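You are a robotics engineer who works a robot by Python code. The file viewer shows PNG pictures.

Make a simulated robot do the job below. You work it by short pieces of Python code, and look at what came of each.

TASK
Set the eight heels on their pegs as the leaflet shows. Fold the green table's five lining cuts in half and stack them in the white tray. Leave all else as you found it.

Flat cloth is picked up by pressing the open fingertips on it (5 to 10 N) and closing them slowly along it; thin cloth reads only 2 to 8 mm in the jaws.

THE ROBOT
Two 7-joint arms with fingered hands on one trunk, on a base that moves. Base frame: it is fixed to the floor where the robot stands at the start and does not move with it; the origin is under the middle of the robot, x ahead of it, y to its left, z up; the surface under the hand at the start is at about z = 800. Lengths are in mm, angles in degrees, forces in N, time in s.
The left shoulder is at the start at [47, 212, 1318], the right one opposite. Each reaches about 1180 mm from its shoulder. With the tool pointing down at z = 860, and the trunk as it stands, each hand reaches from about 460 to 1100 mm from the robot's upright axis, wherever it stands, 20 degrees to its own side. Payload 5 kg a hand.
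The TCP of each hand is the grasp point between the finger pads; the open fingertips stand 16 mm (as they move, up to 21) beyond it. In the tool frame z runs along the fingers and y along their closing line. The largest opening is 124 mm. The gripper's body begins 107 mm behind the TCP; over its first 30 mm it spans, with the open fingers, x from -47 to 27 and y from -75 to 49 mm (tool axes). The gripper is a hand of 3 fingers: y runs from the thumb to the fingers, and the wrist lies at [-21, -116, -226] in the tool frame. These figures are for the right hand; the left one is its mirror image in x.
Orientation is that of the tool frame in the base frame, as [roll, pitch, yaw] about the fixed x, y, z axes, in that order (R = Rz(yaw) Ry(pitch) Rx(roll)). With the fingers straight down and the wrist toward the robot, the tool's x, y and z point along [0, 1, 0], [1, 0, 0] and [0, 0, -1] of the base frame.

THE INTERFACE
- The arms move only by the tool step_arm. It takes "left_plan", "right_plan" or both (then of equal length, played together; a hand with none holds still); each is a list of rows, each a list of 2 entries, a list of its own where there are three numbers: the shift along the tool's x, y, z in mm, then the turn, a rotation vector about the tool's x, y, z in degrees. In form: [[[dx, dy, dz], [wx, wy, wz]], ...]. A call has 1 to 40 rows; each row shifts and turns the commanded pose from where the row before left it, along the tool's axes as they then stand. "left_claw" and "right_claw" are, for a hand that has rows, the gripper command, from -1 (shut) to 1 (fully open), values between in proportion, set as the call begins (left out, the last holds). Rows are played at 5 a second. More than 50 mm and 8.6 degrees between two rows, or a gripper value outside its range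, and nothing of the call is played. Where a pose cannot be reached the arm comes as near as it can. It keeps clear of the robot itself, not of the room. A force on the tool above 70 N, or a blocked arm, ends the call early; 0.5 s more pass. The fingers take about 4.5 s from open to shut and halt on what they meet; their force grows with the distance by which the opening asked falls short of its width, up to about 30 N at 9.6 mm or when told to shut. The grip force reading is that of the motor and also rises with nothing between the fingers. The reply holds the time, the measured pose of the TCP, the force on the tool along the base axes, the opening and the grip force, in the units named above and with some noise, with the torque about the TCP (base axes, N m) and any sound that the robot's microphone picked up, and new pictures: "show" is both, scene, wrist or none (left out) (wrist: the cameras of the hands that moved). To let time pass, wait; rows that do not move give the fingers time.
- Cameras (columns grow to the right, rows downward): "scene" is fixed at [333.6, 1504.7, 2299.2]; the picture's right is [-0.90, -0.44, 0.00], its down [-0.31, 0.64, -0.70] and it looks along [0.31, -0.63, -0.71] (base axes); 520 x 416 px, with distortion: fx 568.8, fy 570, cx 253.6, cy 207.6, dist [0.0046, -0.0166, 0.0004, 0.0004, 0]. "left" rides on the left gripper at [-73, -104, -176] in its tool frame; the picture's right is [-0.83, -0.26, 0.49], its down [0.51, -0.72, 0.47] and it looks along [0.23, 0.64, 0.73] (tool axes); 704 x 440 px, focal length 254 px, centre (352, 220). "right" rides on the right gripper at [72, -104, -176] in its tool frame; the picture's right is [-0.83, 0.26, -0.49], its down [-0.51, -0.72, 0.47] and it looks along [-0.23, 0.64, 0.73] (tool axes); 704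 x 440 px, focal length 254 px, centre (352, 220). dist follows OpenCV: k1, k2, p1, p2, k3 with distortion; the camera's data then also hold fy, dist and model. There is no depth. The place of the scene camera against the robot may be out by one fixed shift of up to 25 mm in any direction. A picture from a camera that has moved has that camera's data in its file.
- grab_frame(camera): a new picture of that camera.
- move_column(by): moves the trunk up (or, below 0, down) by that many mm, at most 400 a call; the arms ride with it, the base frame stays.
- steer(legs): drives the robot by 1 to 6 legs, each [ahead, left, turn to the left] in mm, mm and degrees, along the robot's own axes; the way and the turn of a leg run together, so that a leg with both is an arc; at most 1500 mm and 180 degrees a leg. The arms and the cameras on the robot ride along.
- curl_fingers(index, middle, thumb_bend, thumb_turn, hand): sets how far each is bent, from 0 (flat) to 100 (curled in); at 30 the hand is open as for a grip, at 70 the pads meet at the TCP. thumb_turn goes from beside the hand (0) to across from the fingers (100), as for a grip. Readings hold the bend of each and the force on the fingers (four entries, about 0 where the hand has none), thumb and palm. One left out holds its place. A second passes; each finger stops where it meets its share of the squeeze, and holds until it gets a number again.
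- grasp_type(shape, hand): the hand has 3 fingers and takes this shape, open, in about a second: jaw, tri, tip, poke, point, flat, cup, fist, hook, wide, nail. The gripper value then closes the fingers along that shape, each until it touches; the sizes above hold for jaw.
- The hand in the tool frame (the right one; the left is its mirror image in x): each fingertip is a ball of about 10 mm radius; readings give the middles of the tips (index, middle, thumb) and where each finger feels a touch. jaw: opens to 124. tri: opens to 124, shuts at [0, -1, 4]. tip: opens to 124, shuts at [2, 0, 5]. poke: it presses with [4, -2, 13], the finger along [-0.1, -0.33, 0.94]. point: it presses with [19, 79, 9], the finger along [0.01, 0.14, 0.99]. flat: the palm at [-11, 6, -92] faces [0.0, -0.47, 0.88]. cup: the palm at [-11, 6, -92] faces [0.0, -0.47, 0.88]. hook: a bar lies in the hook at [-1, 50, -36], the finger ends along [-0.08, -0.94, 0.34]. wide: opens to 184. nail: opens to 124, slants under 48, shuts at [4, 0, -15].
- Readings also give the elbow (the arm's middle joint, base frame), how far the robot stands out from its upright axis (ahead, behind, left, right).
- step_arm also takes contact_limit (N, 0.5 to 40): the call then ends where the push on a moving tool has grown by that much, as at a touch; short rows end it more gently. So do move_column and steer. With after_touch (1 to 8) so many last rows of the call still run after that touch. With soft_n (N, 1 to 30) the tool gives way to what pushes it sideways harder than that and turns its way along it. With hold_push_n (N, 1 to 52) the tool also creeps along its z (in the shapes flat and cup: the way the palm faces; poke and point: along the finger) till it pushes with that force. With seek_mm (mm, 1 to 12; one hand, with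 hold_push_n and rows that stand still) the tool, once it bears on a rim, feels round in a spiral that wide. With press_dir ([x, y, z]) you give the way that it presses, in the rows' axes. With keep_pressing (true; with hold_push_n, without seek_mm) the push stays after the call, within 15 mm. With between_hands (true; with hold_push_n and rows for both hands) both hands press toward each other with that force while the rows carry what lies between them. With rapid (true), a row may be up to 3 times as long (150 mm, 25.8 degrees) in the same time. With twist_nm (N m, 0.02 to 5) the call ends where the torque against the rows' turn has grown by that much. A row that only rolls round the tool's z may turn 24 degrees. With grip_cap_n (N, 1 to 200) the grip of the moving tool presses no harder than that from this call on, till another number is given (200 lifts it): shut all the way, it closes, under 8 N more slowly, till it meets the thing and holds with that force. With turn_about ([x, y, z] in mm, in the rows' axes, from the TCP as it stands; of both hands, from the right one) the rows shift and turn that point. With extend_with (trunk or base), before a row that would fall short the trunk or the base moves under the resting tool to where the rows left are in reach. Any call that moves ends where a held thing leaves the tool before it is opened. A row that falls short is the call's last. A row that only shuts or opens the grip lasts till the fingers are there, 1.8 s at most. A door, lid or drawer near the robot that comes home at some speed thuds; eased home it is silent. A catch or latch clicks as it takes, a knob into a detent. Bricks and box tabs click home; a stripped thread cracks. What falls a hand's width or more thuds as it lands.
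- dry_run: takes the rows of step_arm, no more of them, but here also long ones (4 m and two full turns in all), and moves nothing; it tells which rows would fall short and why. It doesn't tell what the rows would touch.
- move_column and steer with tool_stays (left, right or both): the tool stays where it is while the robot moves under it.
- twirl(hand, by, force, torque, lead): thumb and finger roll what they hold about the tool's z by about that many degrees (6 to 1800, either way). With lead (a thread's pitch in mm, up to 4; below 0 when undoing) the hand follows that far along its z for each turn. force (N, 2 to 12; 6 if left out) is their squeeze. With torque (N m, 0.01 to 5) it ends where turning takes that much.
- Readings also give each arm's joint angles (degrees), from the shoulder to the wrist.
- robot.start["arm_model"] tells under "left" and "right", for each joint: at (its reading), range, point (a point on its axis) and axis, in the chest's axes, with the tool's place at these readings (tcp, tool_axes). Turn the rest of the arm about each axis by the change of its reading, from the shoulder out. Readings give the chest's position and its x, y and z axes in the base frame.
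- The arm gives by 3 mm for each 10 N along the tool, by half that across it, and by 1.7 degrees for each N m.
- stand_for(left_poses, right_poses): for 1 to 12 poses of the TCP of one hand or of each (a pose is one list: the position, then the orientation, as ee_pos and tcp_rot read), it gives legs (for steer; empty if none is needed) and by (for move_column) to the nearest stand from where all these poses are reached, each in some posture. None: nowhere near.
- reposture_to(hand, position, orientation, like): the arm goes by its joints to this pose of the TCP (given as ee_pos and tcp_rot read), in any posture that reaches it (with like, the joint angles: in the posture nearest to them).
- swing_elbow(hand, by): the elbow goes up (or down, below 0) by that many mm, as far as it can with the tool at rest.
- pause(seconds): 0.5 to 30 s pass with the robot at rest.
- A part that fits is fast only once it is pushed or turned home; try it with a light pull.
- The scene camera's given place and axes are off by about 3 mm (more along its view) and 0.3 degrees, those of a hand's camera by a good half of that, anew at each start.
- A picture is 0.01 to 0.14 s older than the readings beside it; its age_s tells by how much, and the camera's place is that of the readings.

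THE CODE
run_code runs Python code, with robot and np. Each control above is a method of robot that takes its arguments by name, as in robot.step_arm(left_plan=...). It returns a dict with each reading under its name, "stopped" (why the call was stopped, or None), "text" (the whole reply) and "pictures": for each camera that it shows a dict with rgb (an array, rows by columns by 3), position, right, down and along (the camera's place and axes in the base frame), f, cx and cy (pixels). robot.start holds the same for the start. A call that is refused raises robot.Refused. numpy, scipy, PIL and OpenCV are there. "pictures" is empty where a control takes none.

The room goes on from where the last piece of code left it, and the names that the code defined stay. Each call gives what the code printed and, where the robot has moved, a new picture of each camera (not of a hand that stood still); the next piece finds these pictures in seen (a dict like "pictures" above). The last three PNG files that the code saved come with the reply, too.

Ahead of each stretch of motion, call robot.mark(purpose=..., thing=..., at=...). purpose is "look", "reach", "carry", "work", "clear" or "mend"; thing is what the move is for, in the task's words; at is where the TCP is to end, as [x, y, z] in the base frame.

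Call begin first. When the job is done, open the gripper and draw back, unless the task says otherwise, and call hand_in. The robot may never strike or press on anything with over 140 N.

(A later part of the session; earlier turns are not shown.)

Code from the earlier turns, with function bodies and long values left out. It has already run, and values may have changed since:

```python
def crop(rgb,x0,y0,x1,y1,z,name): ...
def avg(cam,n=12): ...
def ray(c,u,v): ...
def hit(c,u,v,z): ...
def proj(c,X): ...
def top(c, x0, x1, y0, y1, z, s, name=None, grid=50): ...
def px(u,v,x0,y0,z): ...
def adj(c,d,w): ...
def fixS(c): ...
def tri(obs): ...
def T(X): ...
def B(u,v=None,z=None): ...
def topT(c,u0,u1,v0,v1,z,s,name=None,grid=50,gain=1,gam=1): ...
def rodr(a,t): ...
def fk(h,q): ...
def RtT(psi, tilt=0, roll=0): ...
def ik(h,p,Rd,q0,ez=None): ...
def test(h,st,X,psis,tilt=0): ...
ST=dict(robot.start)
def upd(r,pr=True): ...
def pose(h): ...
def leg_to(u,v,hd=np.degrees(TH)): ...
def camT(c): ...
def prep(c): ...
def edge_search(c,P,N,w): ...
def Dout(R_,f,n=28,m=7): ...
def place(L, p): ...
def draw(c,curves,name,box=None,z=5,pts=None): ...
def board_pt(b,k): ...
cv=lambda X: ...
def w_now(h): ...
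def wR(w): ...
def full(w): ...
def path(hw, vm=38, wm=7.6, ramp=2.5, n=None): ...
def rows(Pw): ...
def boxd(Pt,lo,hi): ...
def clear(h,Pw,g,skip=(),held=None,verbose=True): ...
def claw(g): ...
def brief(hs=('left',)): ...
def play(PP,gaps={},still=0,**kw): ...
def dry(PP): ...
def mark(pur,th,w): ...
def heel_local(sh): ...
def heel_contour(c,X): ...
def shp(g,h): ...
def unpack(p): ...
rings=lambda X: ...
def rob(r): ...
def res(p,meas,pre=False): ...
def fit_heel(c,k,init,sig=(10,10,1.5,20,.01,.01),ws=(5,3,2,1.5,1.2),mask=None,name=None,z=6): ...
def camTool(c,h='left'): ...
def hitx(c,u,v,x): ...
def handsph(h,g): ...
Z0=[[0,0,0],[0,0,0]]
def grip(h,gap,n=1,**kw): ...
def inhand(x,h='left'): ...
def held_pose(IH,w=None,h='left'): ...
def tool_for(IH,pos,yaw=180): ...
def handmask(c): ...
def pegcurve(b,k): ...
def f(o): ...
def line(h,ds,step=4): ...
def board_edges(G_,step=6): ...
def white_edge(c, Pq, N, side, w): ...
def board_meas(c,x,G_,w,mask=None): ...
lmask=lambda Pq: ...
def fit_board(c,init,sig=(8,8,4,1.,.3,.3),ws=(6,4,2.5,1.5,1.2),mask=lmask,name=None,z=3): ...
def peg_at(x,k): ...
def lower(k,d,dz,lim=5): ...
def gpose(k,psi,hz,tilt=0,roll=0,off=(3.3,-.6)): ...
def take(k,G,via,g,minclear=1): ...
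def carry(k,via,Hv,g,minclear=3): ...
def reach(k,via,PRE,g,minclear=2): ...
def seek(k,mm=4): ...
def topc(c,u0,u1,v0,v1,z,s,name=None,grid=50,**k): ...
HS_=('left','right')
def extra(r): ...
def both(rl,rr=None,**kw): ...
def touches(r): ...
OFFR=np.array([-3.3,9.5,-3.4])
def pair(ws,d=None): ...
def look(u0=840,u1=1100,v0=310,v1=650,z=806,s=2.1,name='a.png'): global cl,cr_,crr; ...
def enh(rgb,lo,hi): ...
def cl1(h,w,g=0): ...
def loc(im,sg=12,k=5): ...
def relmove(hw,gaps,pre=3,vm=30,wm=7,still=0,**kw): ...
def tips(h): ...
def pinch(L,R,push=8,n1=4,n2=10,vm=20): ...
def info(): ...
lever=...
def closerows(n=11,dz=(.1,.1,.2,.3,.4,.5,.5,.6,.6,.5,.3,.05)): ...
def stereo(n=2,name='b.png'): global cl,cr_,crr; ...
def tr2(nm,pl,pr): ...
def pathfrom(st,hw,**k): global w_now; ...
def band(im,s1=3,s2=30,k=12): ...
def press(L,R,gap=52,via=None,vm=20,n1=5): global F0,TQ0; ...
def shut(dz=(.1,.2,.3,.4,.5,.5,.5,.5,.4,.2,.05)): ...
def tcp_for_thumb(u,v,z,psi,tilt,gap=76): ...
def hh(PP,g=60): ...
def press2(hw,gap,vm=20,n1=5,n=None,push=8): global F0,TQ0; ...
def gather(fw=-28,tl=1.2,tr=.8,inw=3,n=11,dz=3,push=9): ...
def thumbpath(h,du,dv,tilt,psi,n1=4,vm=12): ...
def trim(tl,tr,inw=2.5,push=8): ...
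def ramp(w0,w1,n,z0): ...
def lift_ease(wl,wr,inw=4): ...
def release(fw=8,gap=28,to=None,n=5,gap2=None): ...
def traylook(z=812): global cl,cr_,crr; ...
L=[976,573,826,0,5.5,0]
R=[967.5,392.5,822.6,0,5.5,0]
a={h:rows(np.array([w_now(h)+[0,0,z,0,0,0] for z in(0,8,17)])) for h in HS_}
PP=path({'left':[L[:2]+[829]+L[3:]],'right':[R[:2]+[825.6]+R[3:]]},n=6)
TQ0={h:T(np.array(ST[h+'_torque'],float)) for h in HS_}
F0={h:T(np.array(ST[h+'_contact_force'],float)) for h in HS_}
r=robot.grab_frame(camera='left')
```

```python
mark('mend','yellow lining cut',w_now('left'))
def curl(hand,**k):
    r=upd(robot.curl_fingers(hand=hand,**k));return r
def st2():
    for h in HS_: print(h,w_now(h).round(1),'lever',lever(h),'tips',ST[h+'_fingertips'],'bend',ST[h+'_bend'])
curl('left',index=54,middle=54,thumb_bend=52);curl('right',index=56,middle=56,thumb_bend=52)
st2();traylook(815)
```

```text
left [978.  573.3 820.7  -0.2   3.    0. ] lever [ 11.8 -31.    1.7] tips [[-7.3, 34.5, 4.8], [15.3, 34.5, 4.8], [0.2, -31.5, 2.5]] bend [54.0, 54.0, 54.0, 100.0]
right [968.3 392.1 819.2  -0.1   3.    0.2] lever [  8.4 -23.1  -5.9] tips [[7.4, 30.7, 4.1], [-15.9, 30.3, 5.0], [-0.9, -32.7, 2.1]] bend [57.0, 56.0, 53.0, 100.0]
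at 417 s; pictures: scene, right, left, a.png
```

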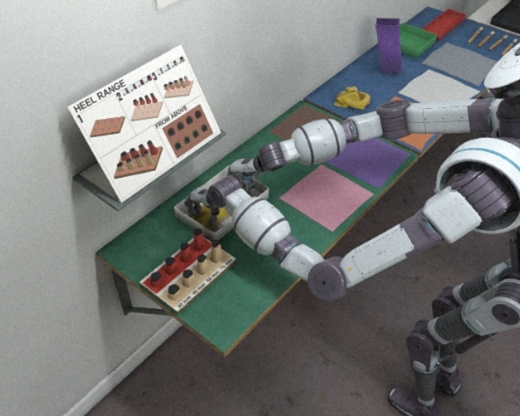

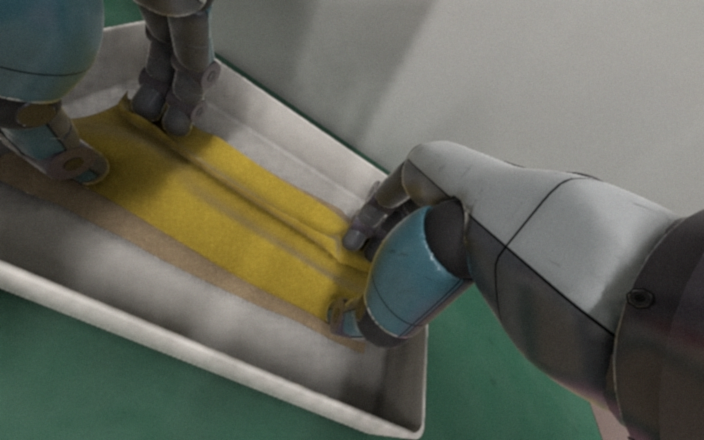

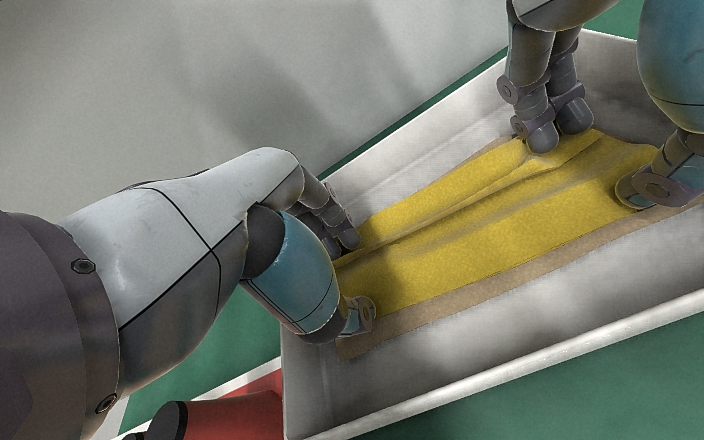

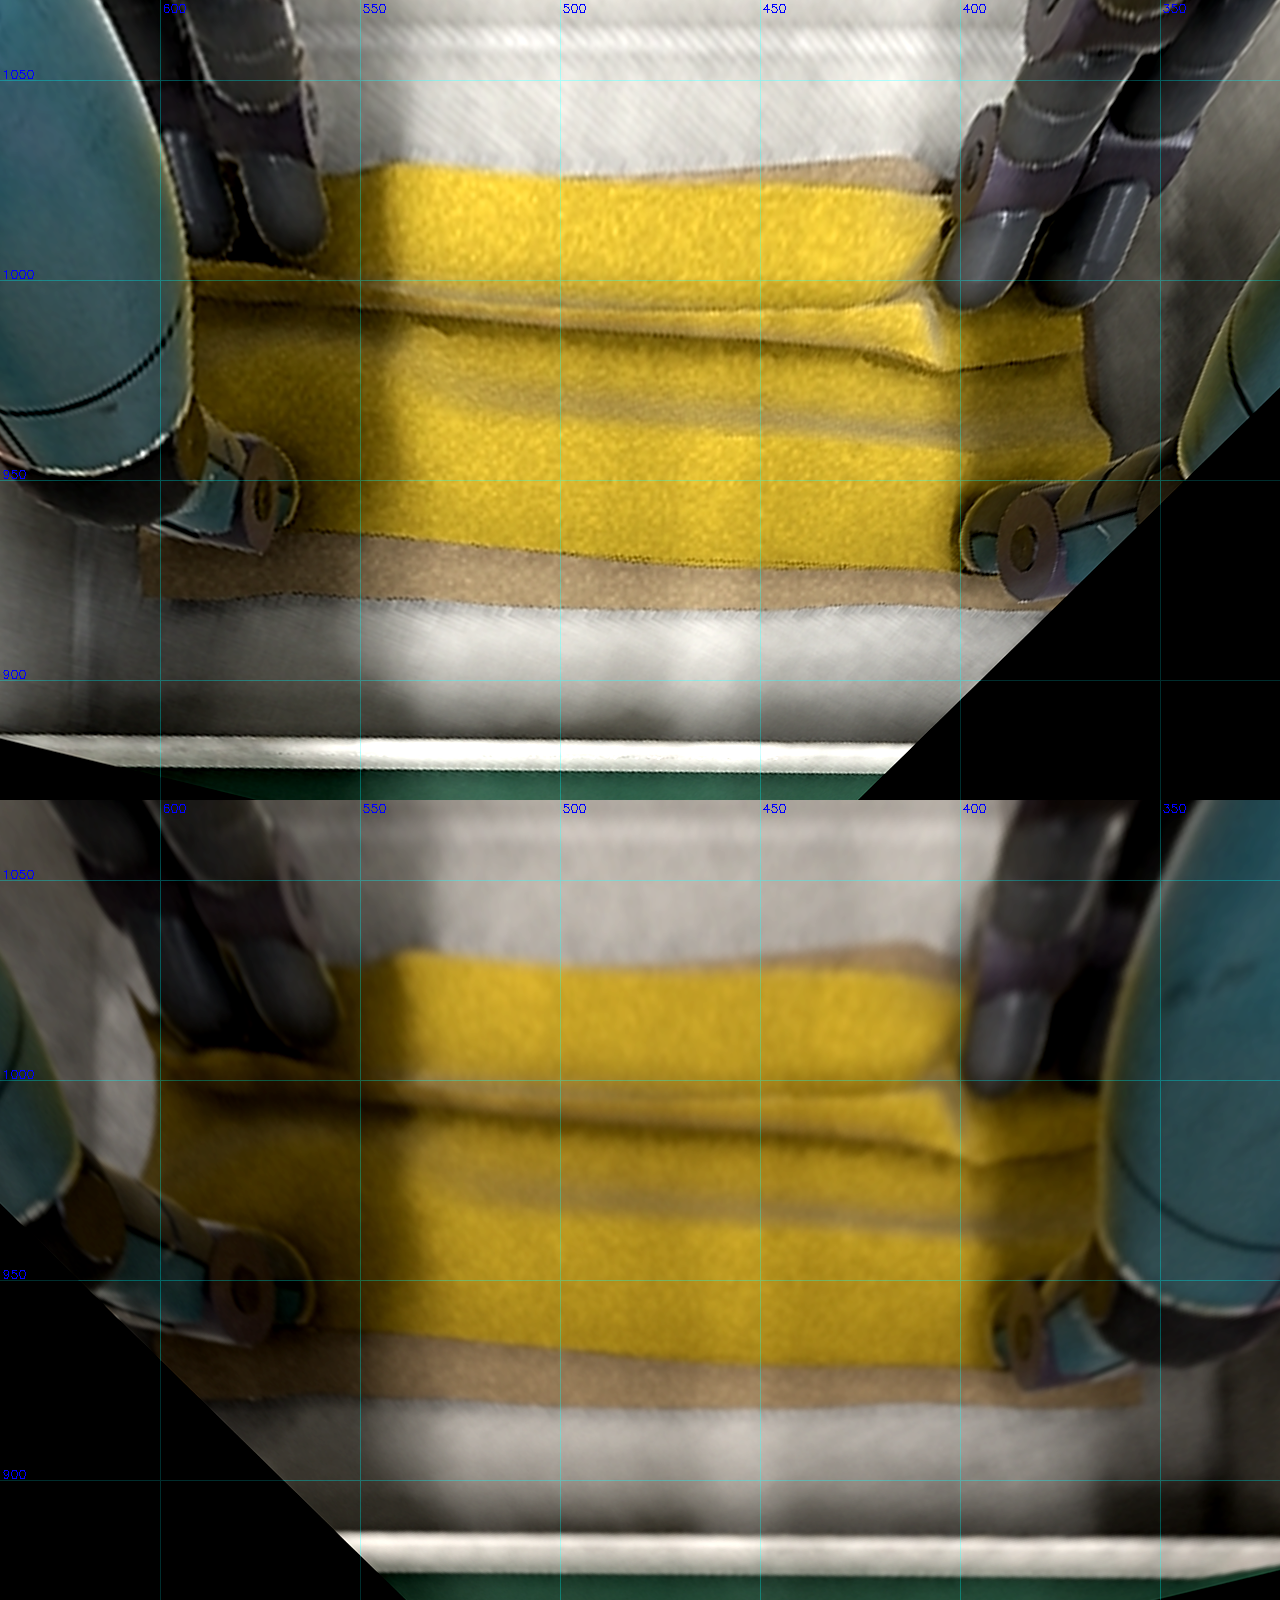

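```python
trim(-1.2,-0.9,inw=0,push=9)
curl('left',index=47,middle=47,thumb_bend=48);curl('right',index=49,middle=49,thumb_bend=48)
st2();traylook(815)
```

```text
t 418.1 left [978.1 573.1 820.5  -0.2   2.1   0.1] F [3.4 1.  8.9] gap 53.1 grip 0.0 ff [0.0, 0.0, 0.0, 0.0, 0.0, 0.0] q [ 51.  29. -16.  75.  29. -63.   7.] el [417. 623. 981.]
t 418.1 right [968.1 392.3 818.9  -0.1   2.3   0.2] F [2.  0.7 8.4] gap 50.2 grip 0.0 ff [0.0, 0.1, 0.0, 0.0, 0.0, 0.1] q [ 83.  -0. -83.  58.  28. -64.  70.] el [ 589.   17. 1115.]
lever [ 10.6 -28.8   2.3] [  8.2 -21.3  -5.5]
left [977.9 572.9 820.8  -0.2   1.9   0.1] lever [ 11.6 -39.7   2.3] tips [[-7.7, 45.5, 4.8], [15.1, 43.8, 4.9], [2.8, -38.1, 3.3]] bend [47.0, 48.0, 51.0, 100.0]
right [968.2 392.5 819.4  -0.1   2.2   0.2] lever [  9.2 -27.2   5.4] tips [[8.0, 42.0, 4.9], [-16.3, 42.5, 3.8], [-2.1, -39.5, 2.7]] bend [49.0, 49.0, 51.0, 100.0]
at 420 s; pictures: scene, right, left, a.png
```

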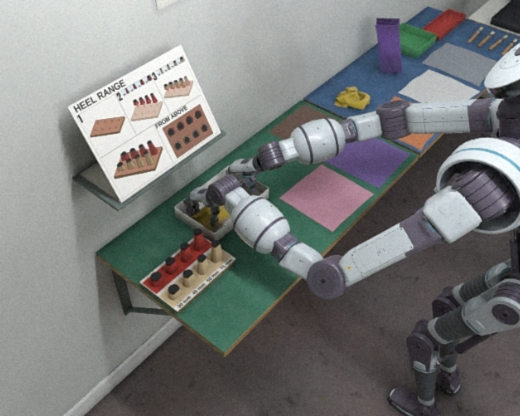

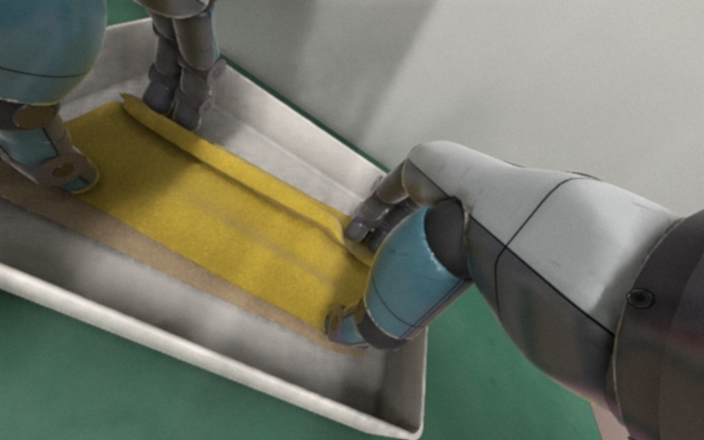

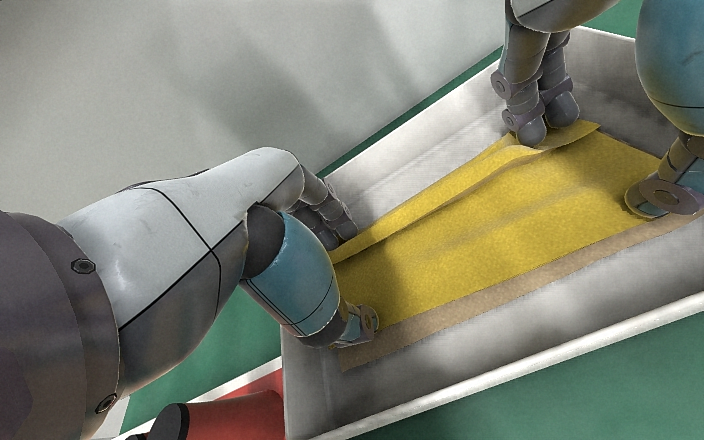

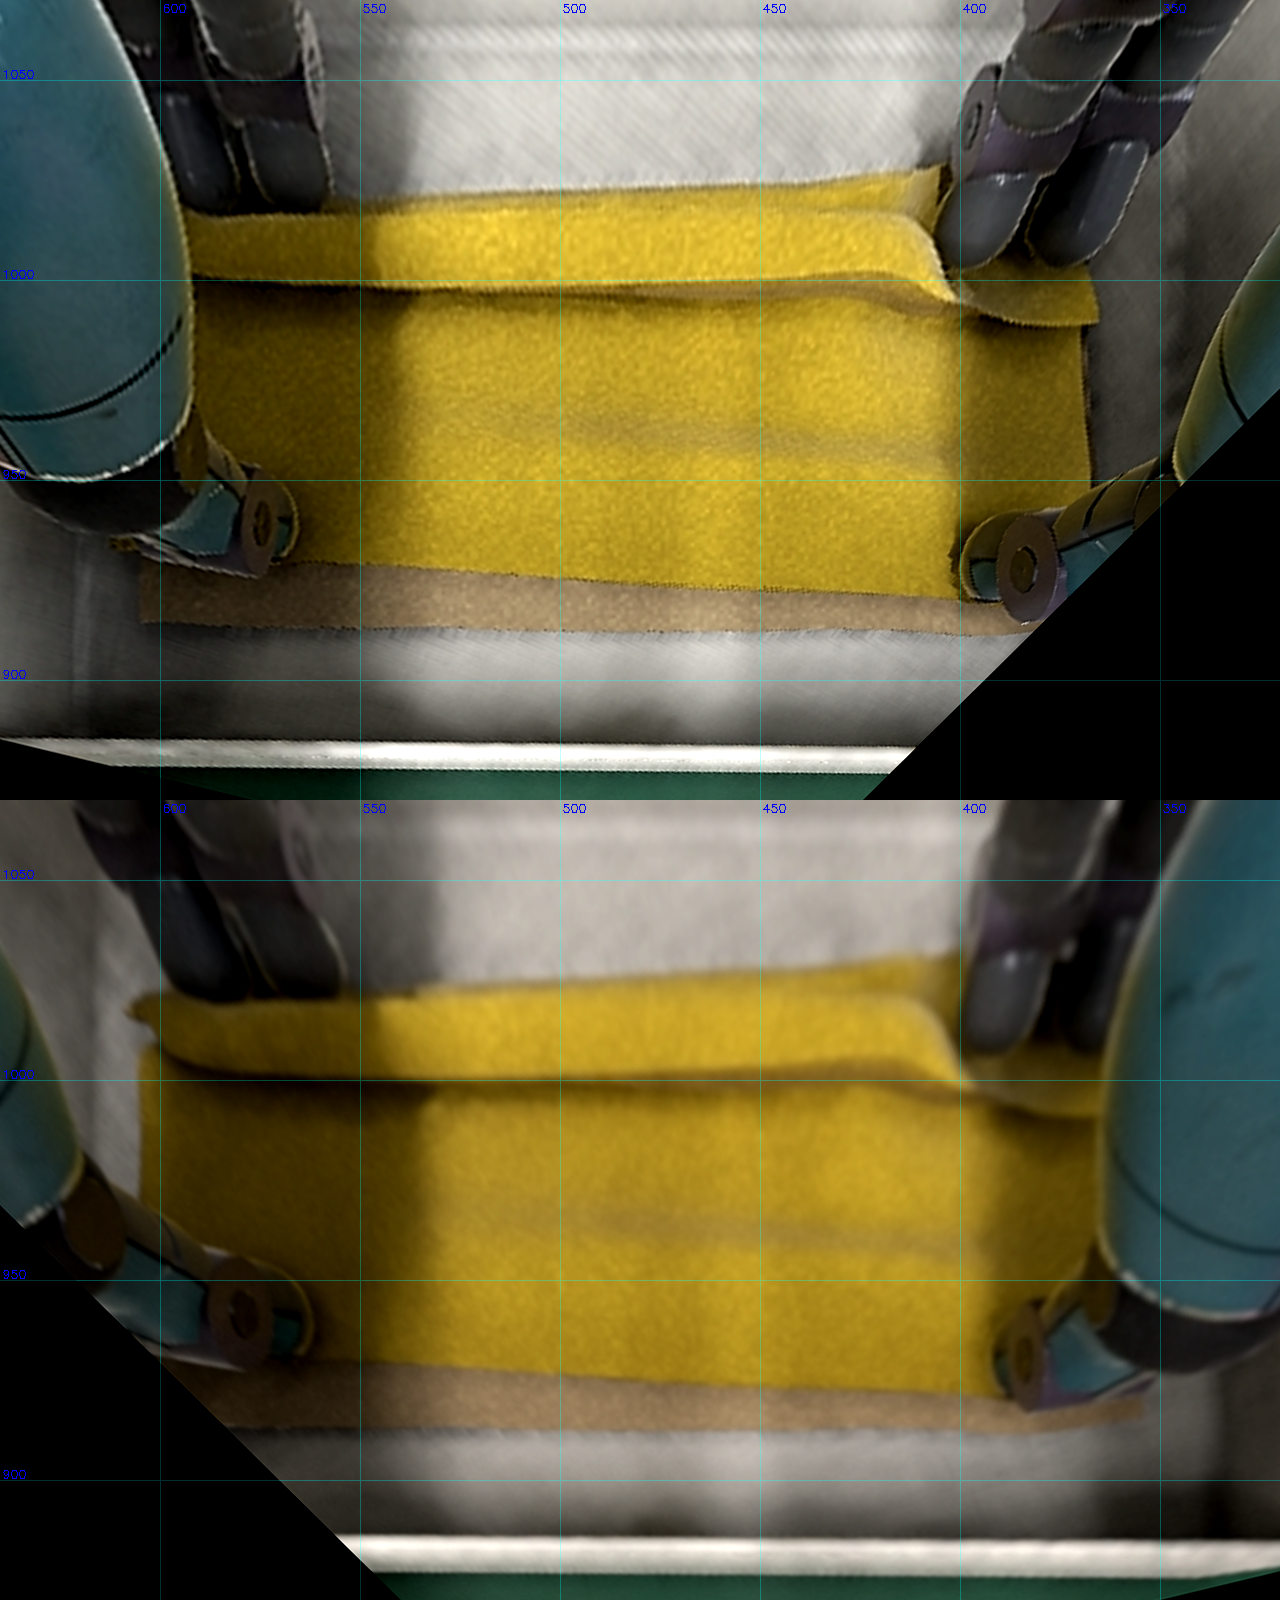

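```python
cl=camT(avg('left',8));crr=camT(avg('right',8));cr_=adj(crr,-OFFR,np.zeros(3))
crop(enh(cl['rgb'],20,200),310,80,690,380,4,'a.png');crop(enh(crr['rgb'],20,200),20,60,400,360,4,'b.png')
```

```text
at 420 s; pictures: a.png, b.png
```

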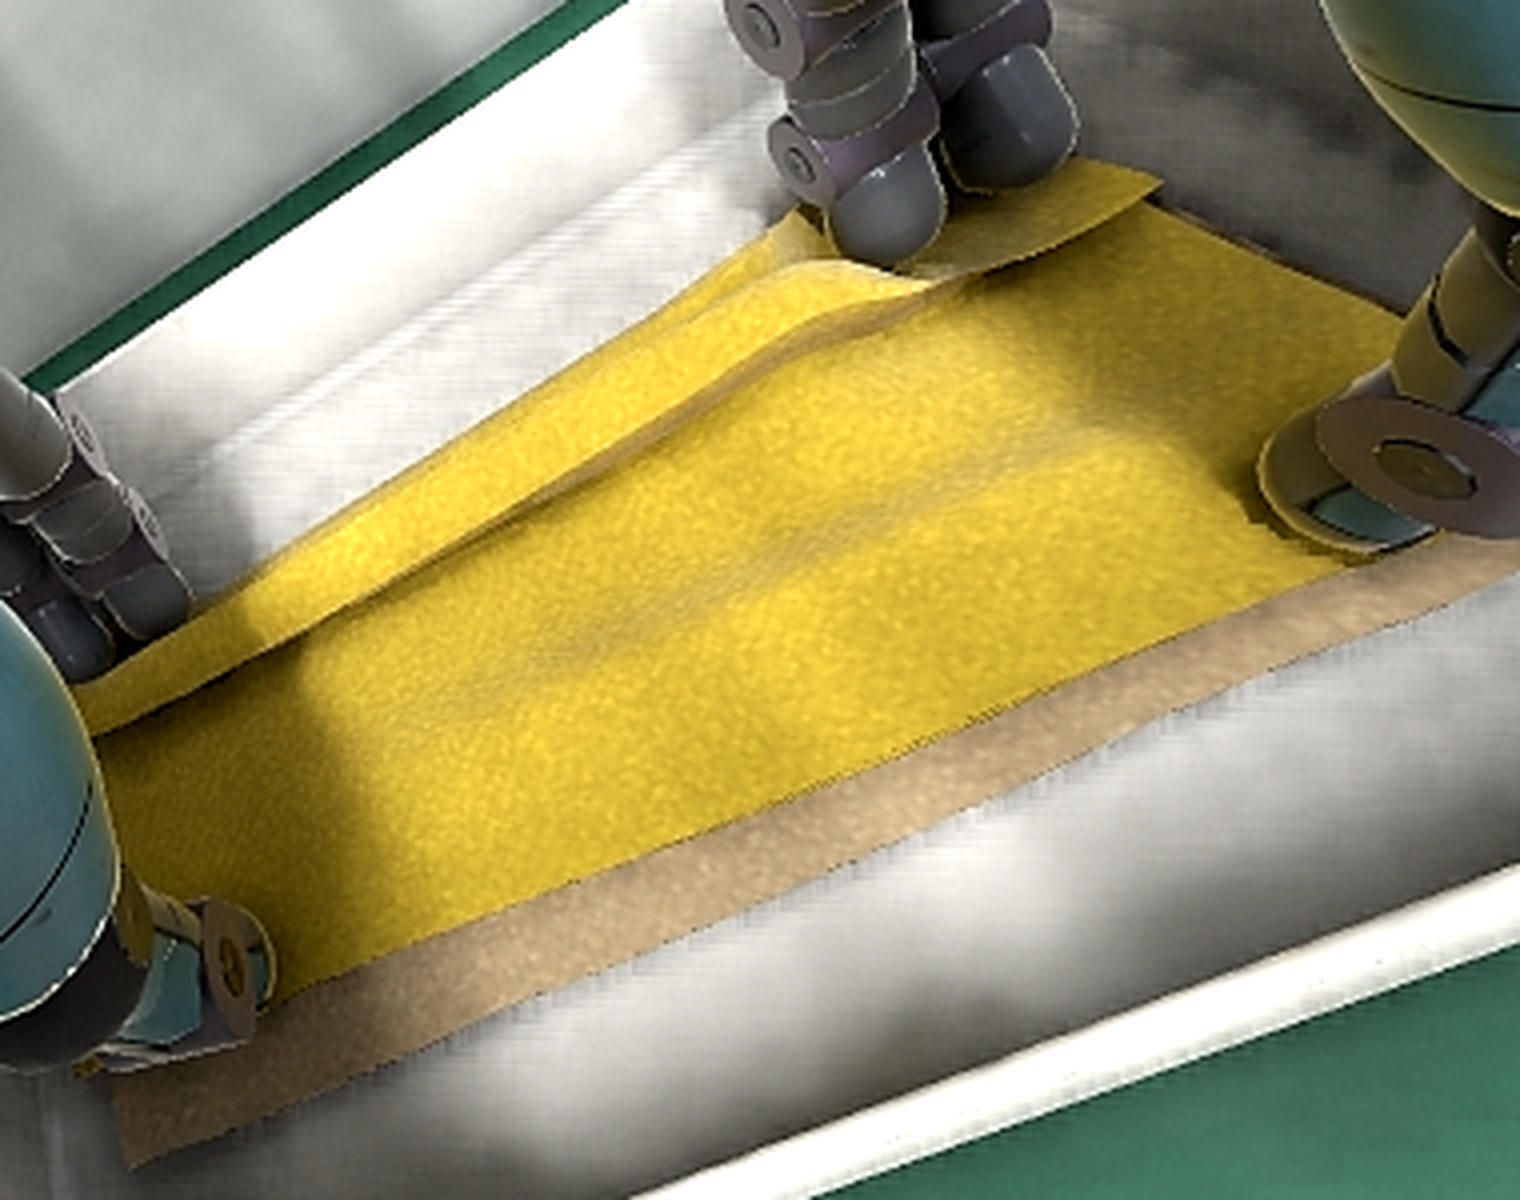

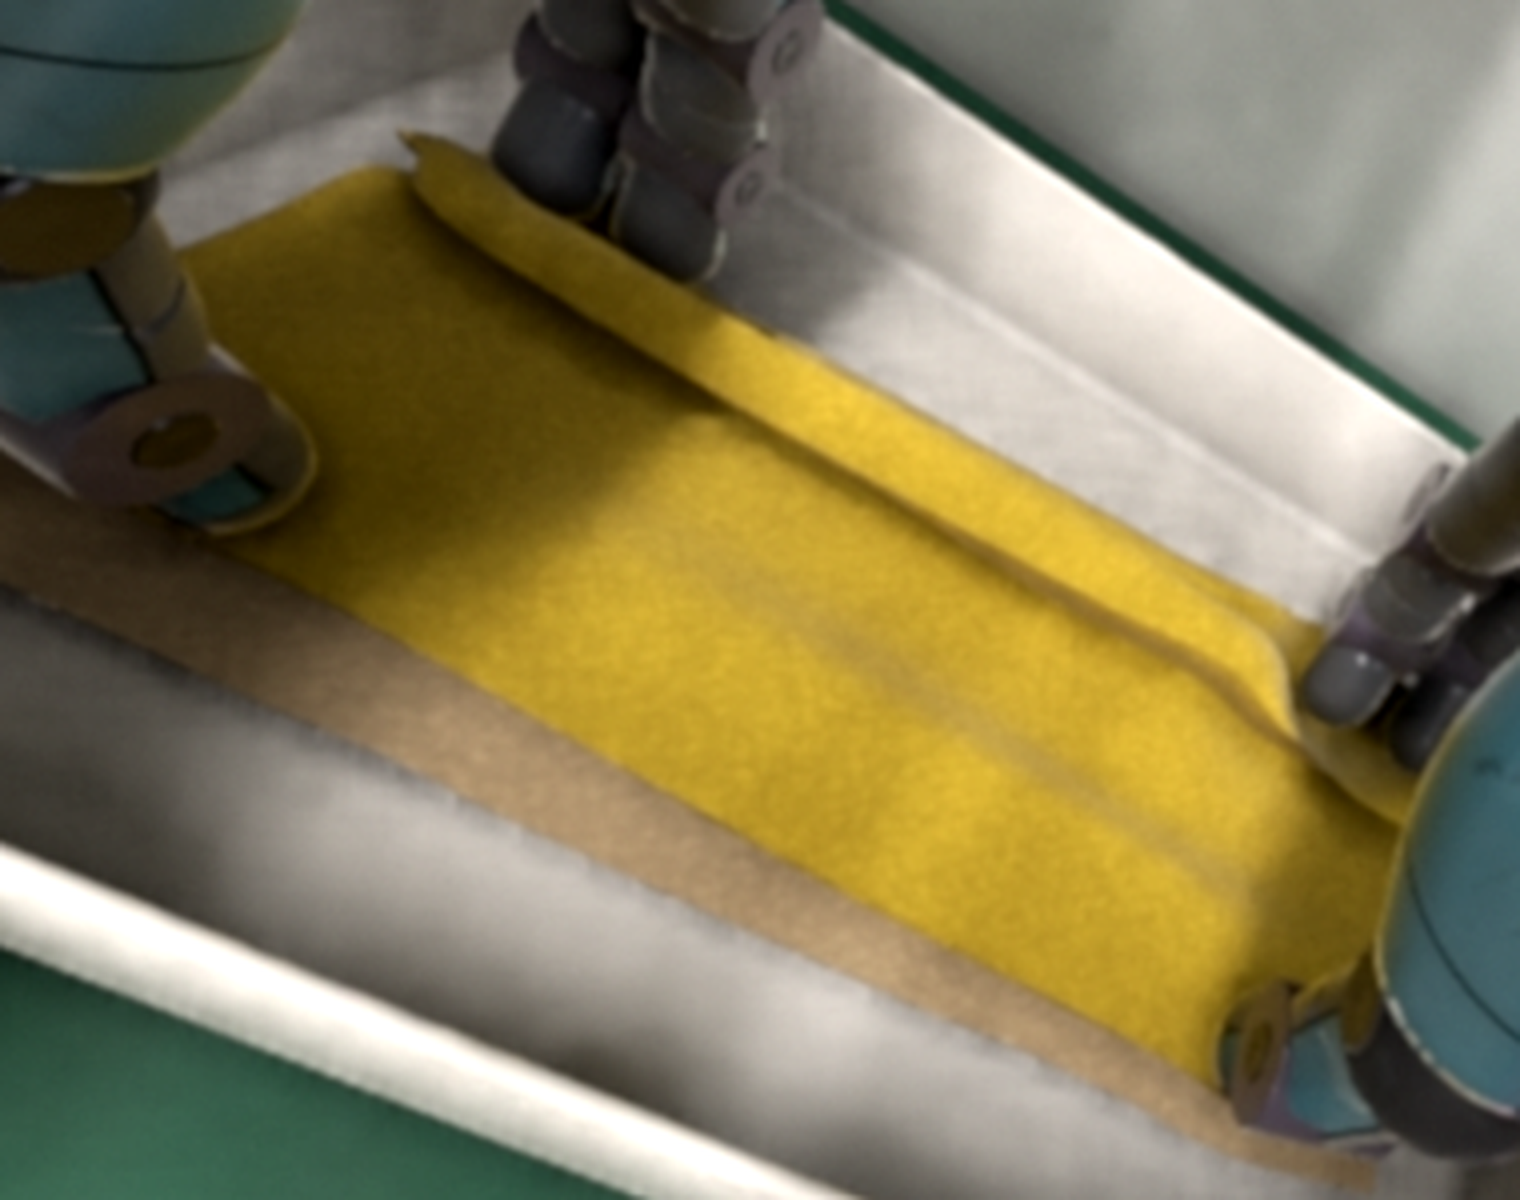

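```python
w=w_now('left');mark('mend','yellow lining cut',[973,573,820])
P=np.array([w,w+[1,0,12,0,0,0],w+[1,0,28,0,0,0],w+[-2,0,39,0,0,0],w+[-5,0,42,0,0,0]])
play({'left':P})
curl('left',index=71,middle=71,thumb_bend=54)
PP=path({'left':[[973,573,828,0,2.2,0]]},vm=14);clear('left',PP['left'],40);play(PP)
TQ0['left']=T(np.array(ST['left_torque'],float));F0['left']=T(np.array(ST['left_contact_force'],float))
r=upd(robot.step_arm(left_plan=[Z0]*5,hold_push_n=8))
st2();traylook(815)
```

```text
STOPPED: stopped in row 3 (left hand): the held thing left the tool; the commanded pose is now the measured one
t 421.4 left [976.2 573.5 851.1  -0.2   1.9   0.1] F [ 1.2  1.2 -1.8] gap 75.1 grip 0.1 ff [0.0, 0.0, 0.0, 0.1, 0.0, 0.1] q [ 52.  30. -15.  78.  29. -66.   8.] el [420. 630. 987.]
["left joints allow a turn about the tool's z of: [90.0, -50.0]", 'stopped in row 3 (left hand): the held thing left the tool; the commanded pose is now the measured one']
left 5 rows; ik err 0.0; q [ 50.  29. -15.  77.  29. -64.   7.] hand-table 11@5; hand-tray 26@5;
t 424.4 left [973.1 574.  827.7  -0.2   1.9   0.1] F [ 1.8  1.1 -1.8] gap 28.1 grip 0.1 ff [0.0, 0.0, 0.0, 0.1, 0.0, 0.1] q [ 51.  29. -15.  77.  29. -64.   7.] el [413. 626. 981.]
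["left joints allow a turn about the tool's z of: [90.0, -40.0]"]
left [973.4 573.5 820.9  -0.2   1.9   0.2] lever [ 12.6 -34.3   5.9] tips [[-7.6, 7.4, 2.3], [15.0, 6.2, 1.5], [1.9, -36.1, 3.9]] bend [71.0, 71.0, 60.0, 100.0]
right [968.3 392.4 819.9  -0.1   1.9   0.2] lever [  3.1 -15.5 -17.3] tips [[8.0, 42.0, 4.9], [-16.3, 42.5, 3.8], [-2.3, -43.9, 4.1]] bend [49.0, 49.0, 49.0, 100.0]
at 426 s; pictures: scene, right, left, a.png
```

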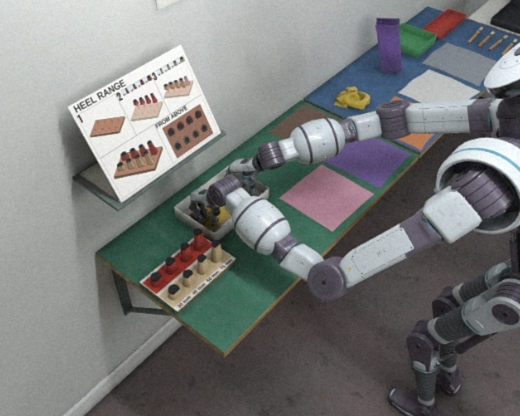

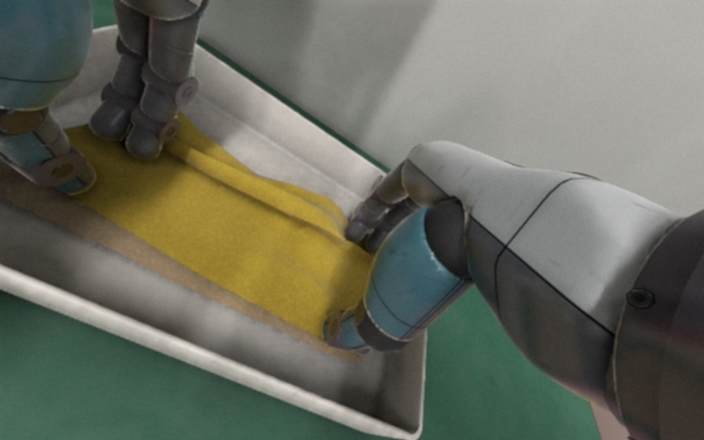

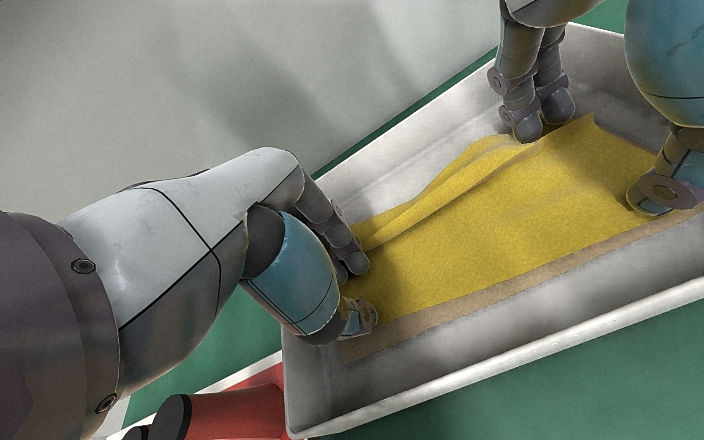

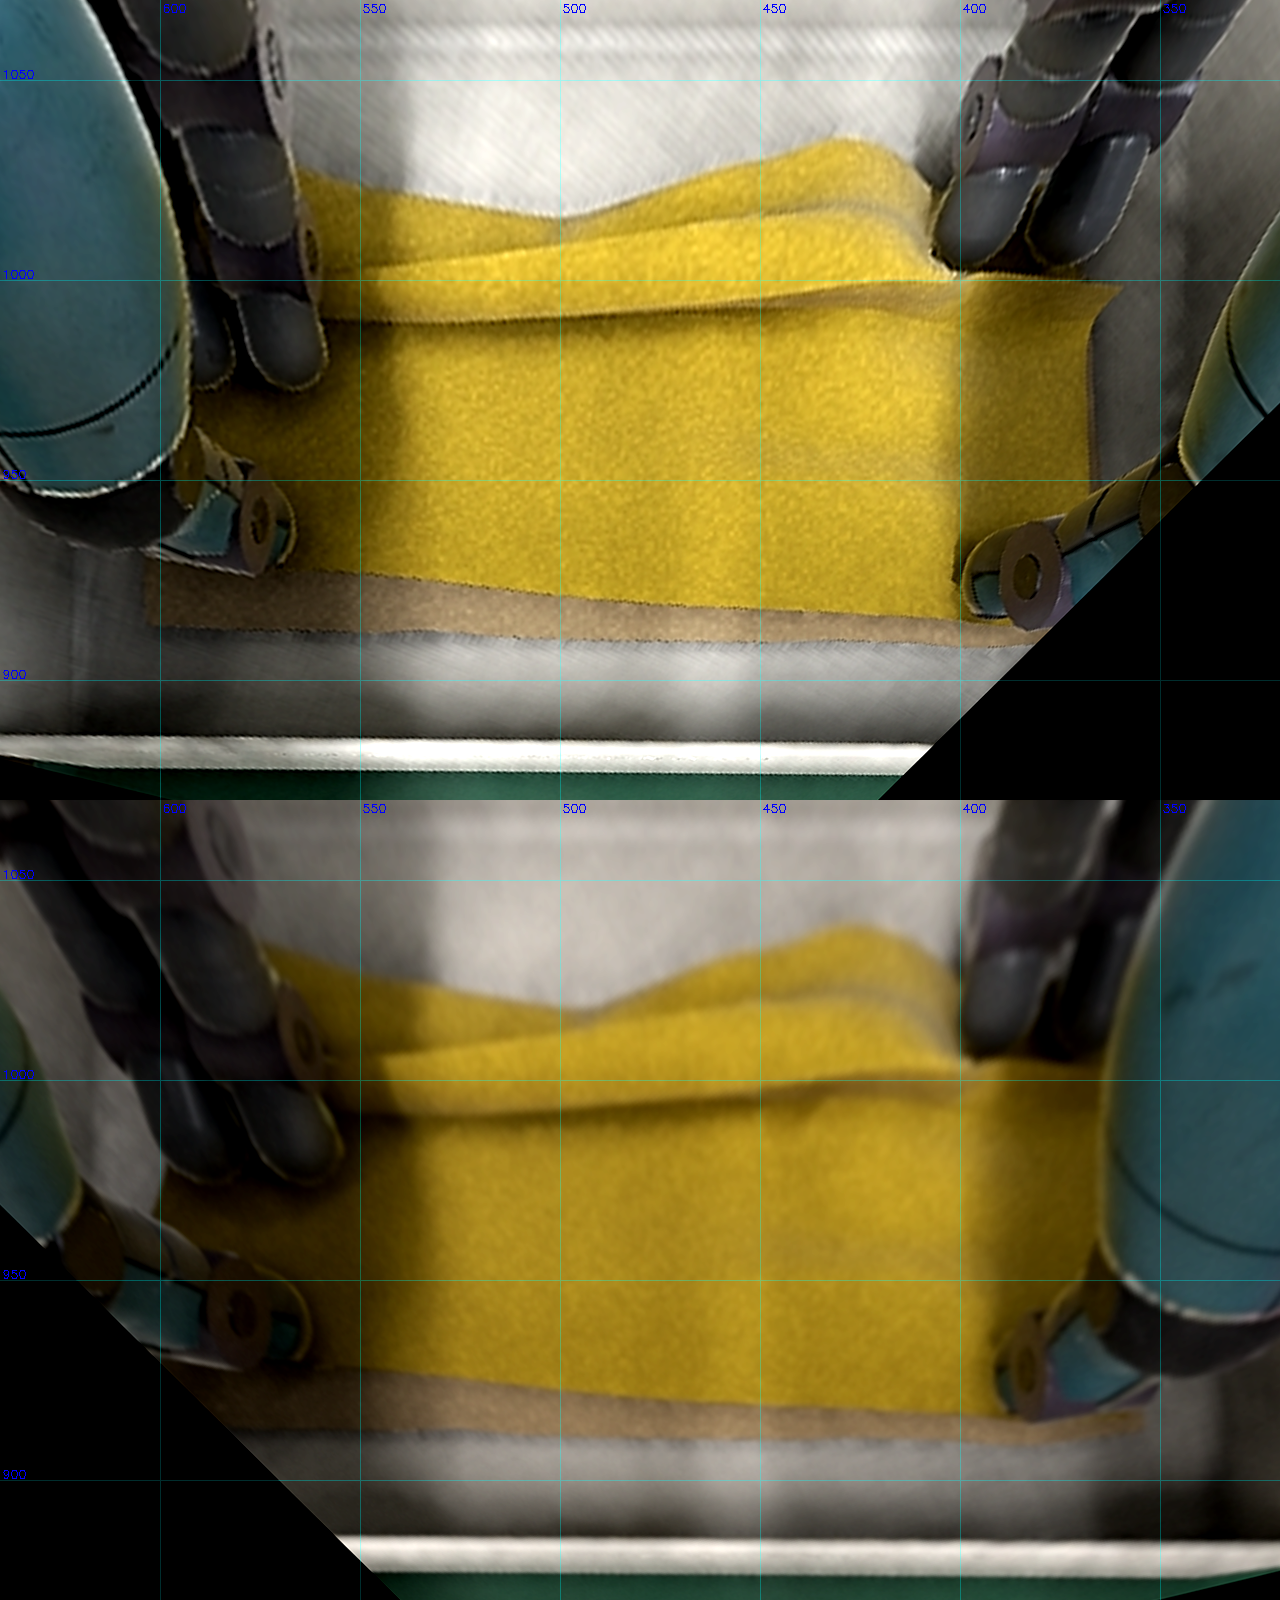

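```python
w=w_now('right');mark('mend','yellow lining cut',[962,392,818])
P=np.array([w,w+[1,0,12,0,0,0],w+[1,0,26,0,0,0],w+[-1,0,34,0,0,0]])
play({'right':P})
curl('right',index=71,middle=71,thumb_bend=54)
PP=path({'right':[[961,392,826,0,2.2,0]]},vm=14);clear('right',PP['right'],40);play(PP)
TQ0['right']=T(np.array(ST['right_torque'],float));F0['right']=T(np.array(ST['right_contact_force'],float))
r=upd(robot.step_arm(right_plan=[Z0]*5,hold_push_n=8))
st2();traylook(815)
```

```text
STOPPED: stopped in row 3 (right hand): the held thing left the tool; the commanded pose is now the measured one
t 427.0 right [969.6 392.3 848.9  -0.1   2.1   0.2] F [ 0.3 -0.5  0.1] gap 72.5 grip 0.2 ff [0.0, 0.1, 0.0, 0.1, 0.0, 0.0] q [ 84.   0. -82.  61.  28. -67.  69.] el [ 595.    9. 1125.]
["right joints allow a turn about the tool's z of: [60.0, -90.0]", 'stopped in row 3 (right hand): the held thing left the tool; the commanded pose is now the measured one']
right 5 rows; ik err 0.0; q [ 82.   0. -82.  61.  27. -66.  70.] hand-table 9@5; hand-tray 29@5;
t 429.8 right [960.8 391.9 826.4  -0.1   2.1   0.2] F [ 0.5 -0.6  0.1] gap 28.4 grip 0.1 ff [0.0, 0.0, 0.0, 0.0, 0.1, 0.1] q [ 82.   0. -82.  61.  27. -66.  70.] el [ 589.    9. 1112.]
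["right joints allow a turn about the tool's z of: [50.0, -90.0]"]
left [973.1 574.1 821.3  -0.1   1.8   0.2] lever [  3.2 -11.3  -6.1] tips [[-7.6, 7.4, 2.3], [14.9, 6.1, 2.8], [1.3, -34.8, 4.0]] bend [71.0, 71.0, 60.0, 100.0]
right [960.8 391.9 818.8  -0.2   1.7   0.2] lever [  8.5 -35.9  -6.8] tips [[7.3, 7.5, 4.0], [-14.8, 7.3, 2.9], [-1.3, -34.9, 3.8]] bend [71.0, 71.0, 60.0, 100.0]
at 431 s; pictures: scene, right, a.png
```

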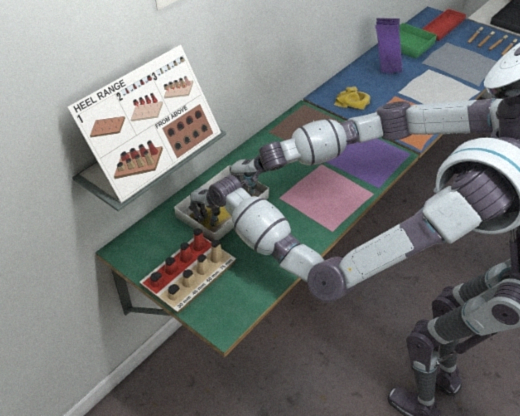

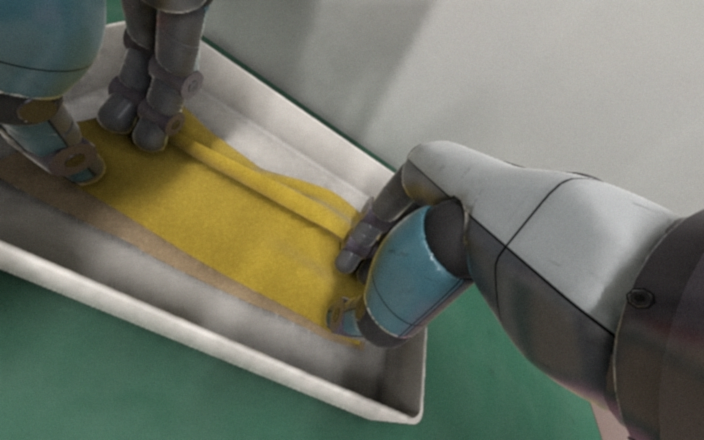

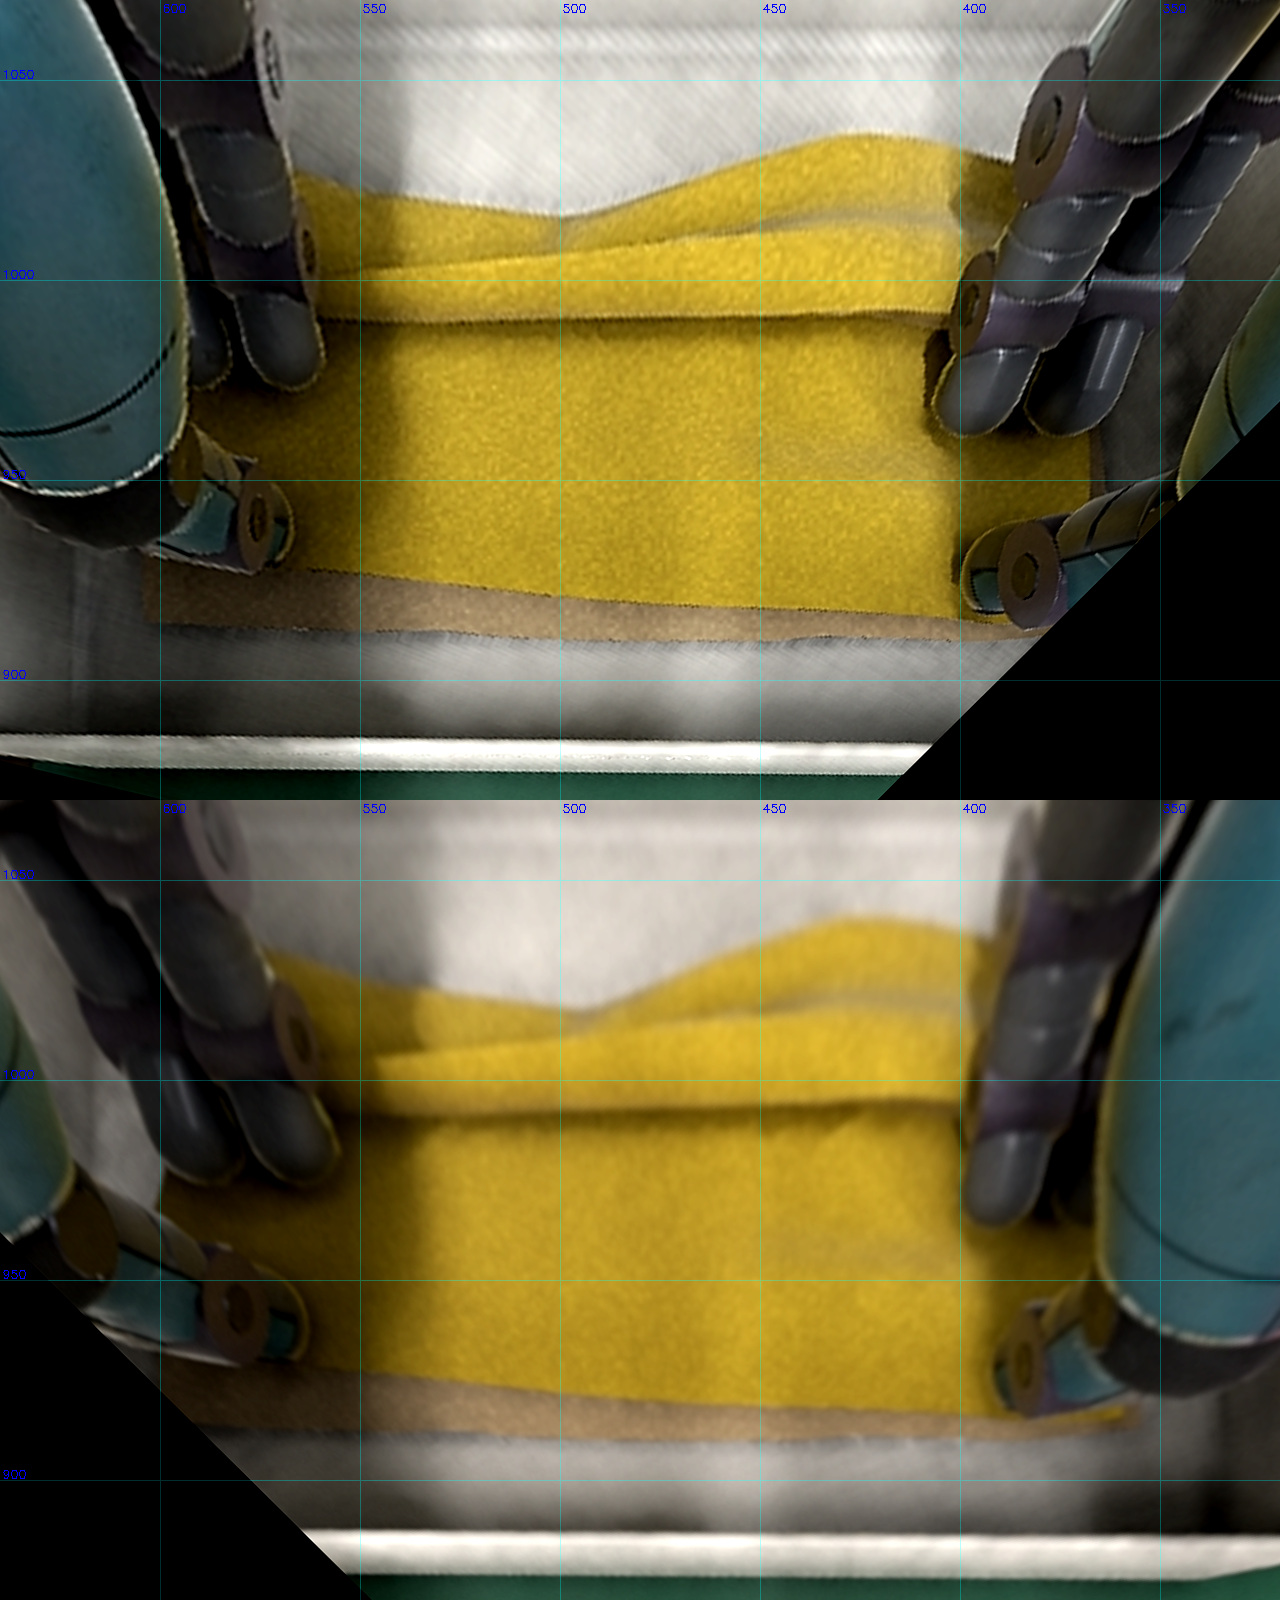

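```python
mark('work','yellow lining cut',w_now('left'))
both([Z0]*3,hold_push_n=9)
curl('right',index=56,middle=56);curl('left',index=54,middle=54);curl('right',index=46,middle=46)
st2();traylook(815)
```

```text
t 431.8 left [973.5 573.9 820.8  -0.1   1.7   0.2] F [0.8 1.  8.6] gap 28.1 grip 0.1 ff [0.0, 0.1, 0.0, 0.0, 0.1, 0.0] q [ 51.  29. -15.  76.  29. -63.   7.] el [415. 625. 980.]
t 431.8 right [960.7 391.8 818.8  -0.2   1.7   0.2] F [-0.  -0.3  7.8] gap 28.4 grip 0.0 ff [0.0, 0.0, 0.0, 0.1, 0.1, 0.0] q [ 82.  -0. -82.  59.  27. -66.  69.] el [ 587.   14. 1109.]
left [973.3 574.2 821.   -0.1   1.7   0.2] lever [  8.9 -23.7  -2.6] tips [[-9.0, 32.4, 5.4], [15.2, 32.5, 5.1], [1.3, -34.9, 3.4]] bend [55.0, 55.0, 56.0, 100.0]
right [960.5 392.  819.   -0.2   1.8   0.2] lever [  7.3 -35.5 -10.5] tips [[7.9, 44.0, 5.6], [-16.3, 47.7, 4.6], [-2.5, -34.8, 4.3]] bend [47.0, 46.0, 54.0, 100.0]
at 436 s; pictures: scene, right, left, a.png
```

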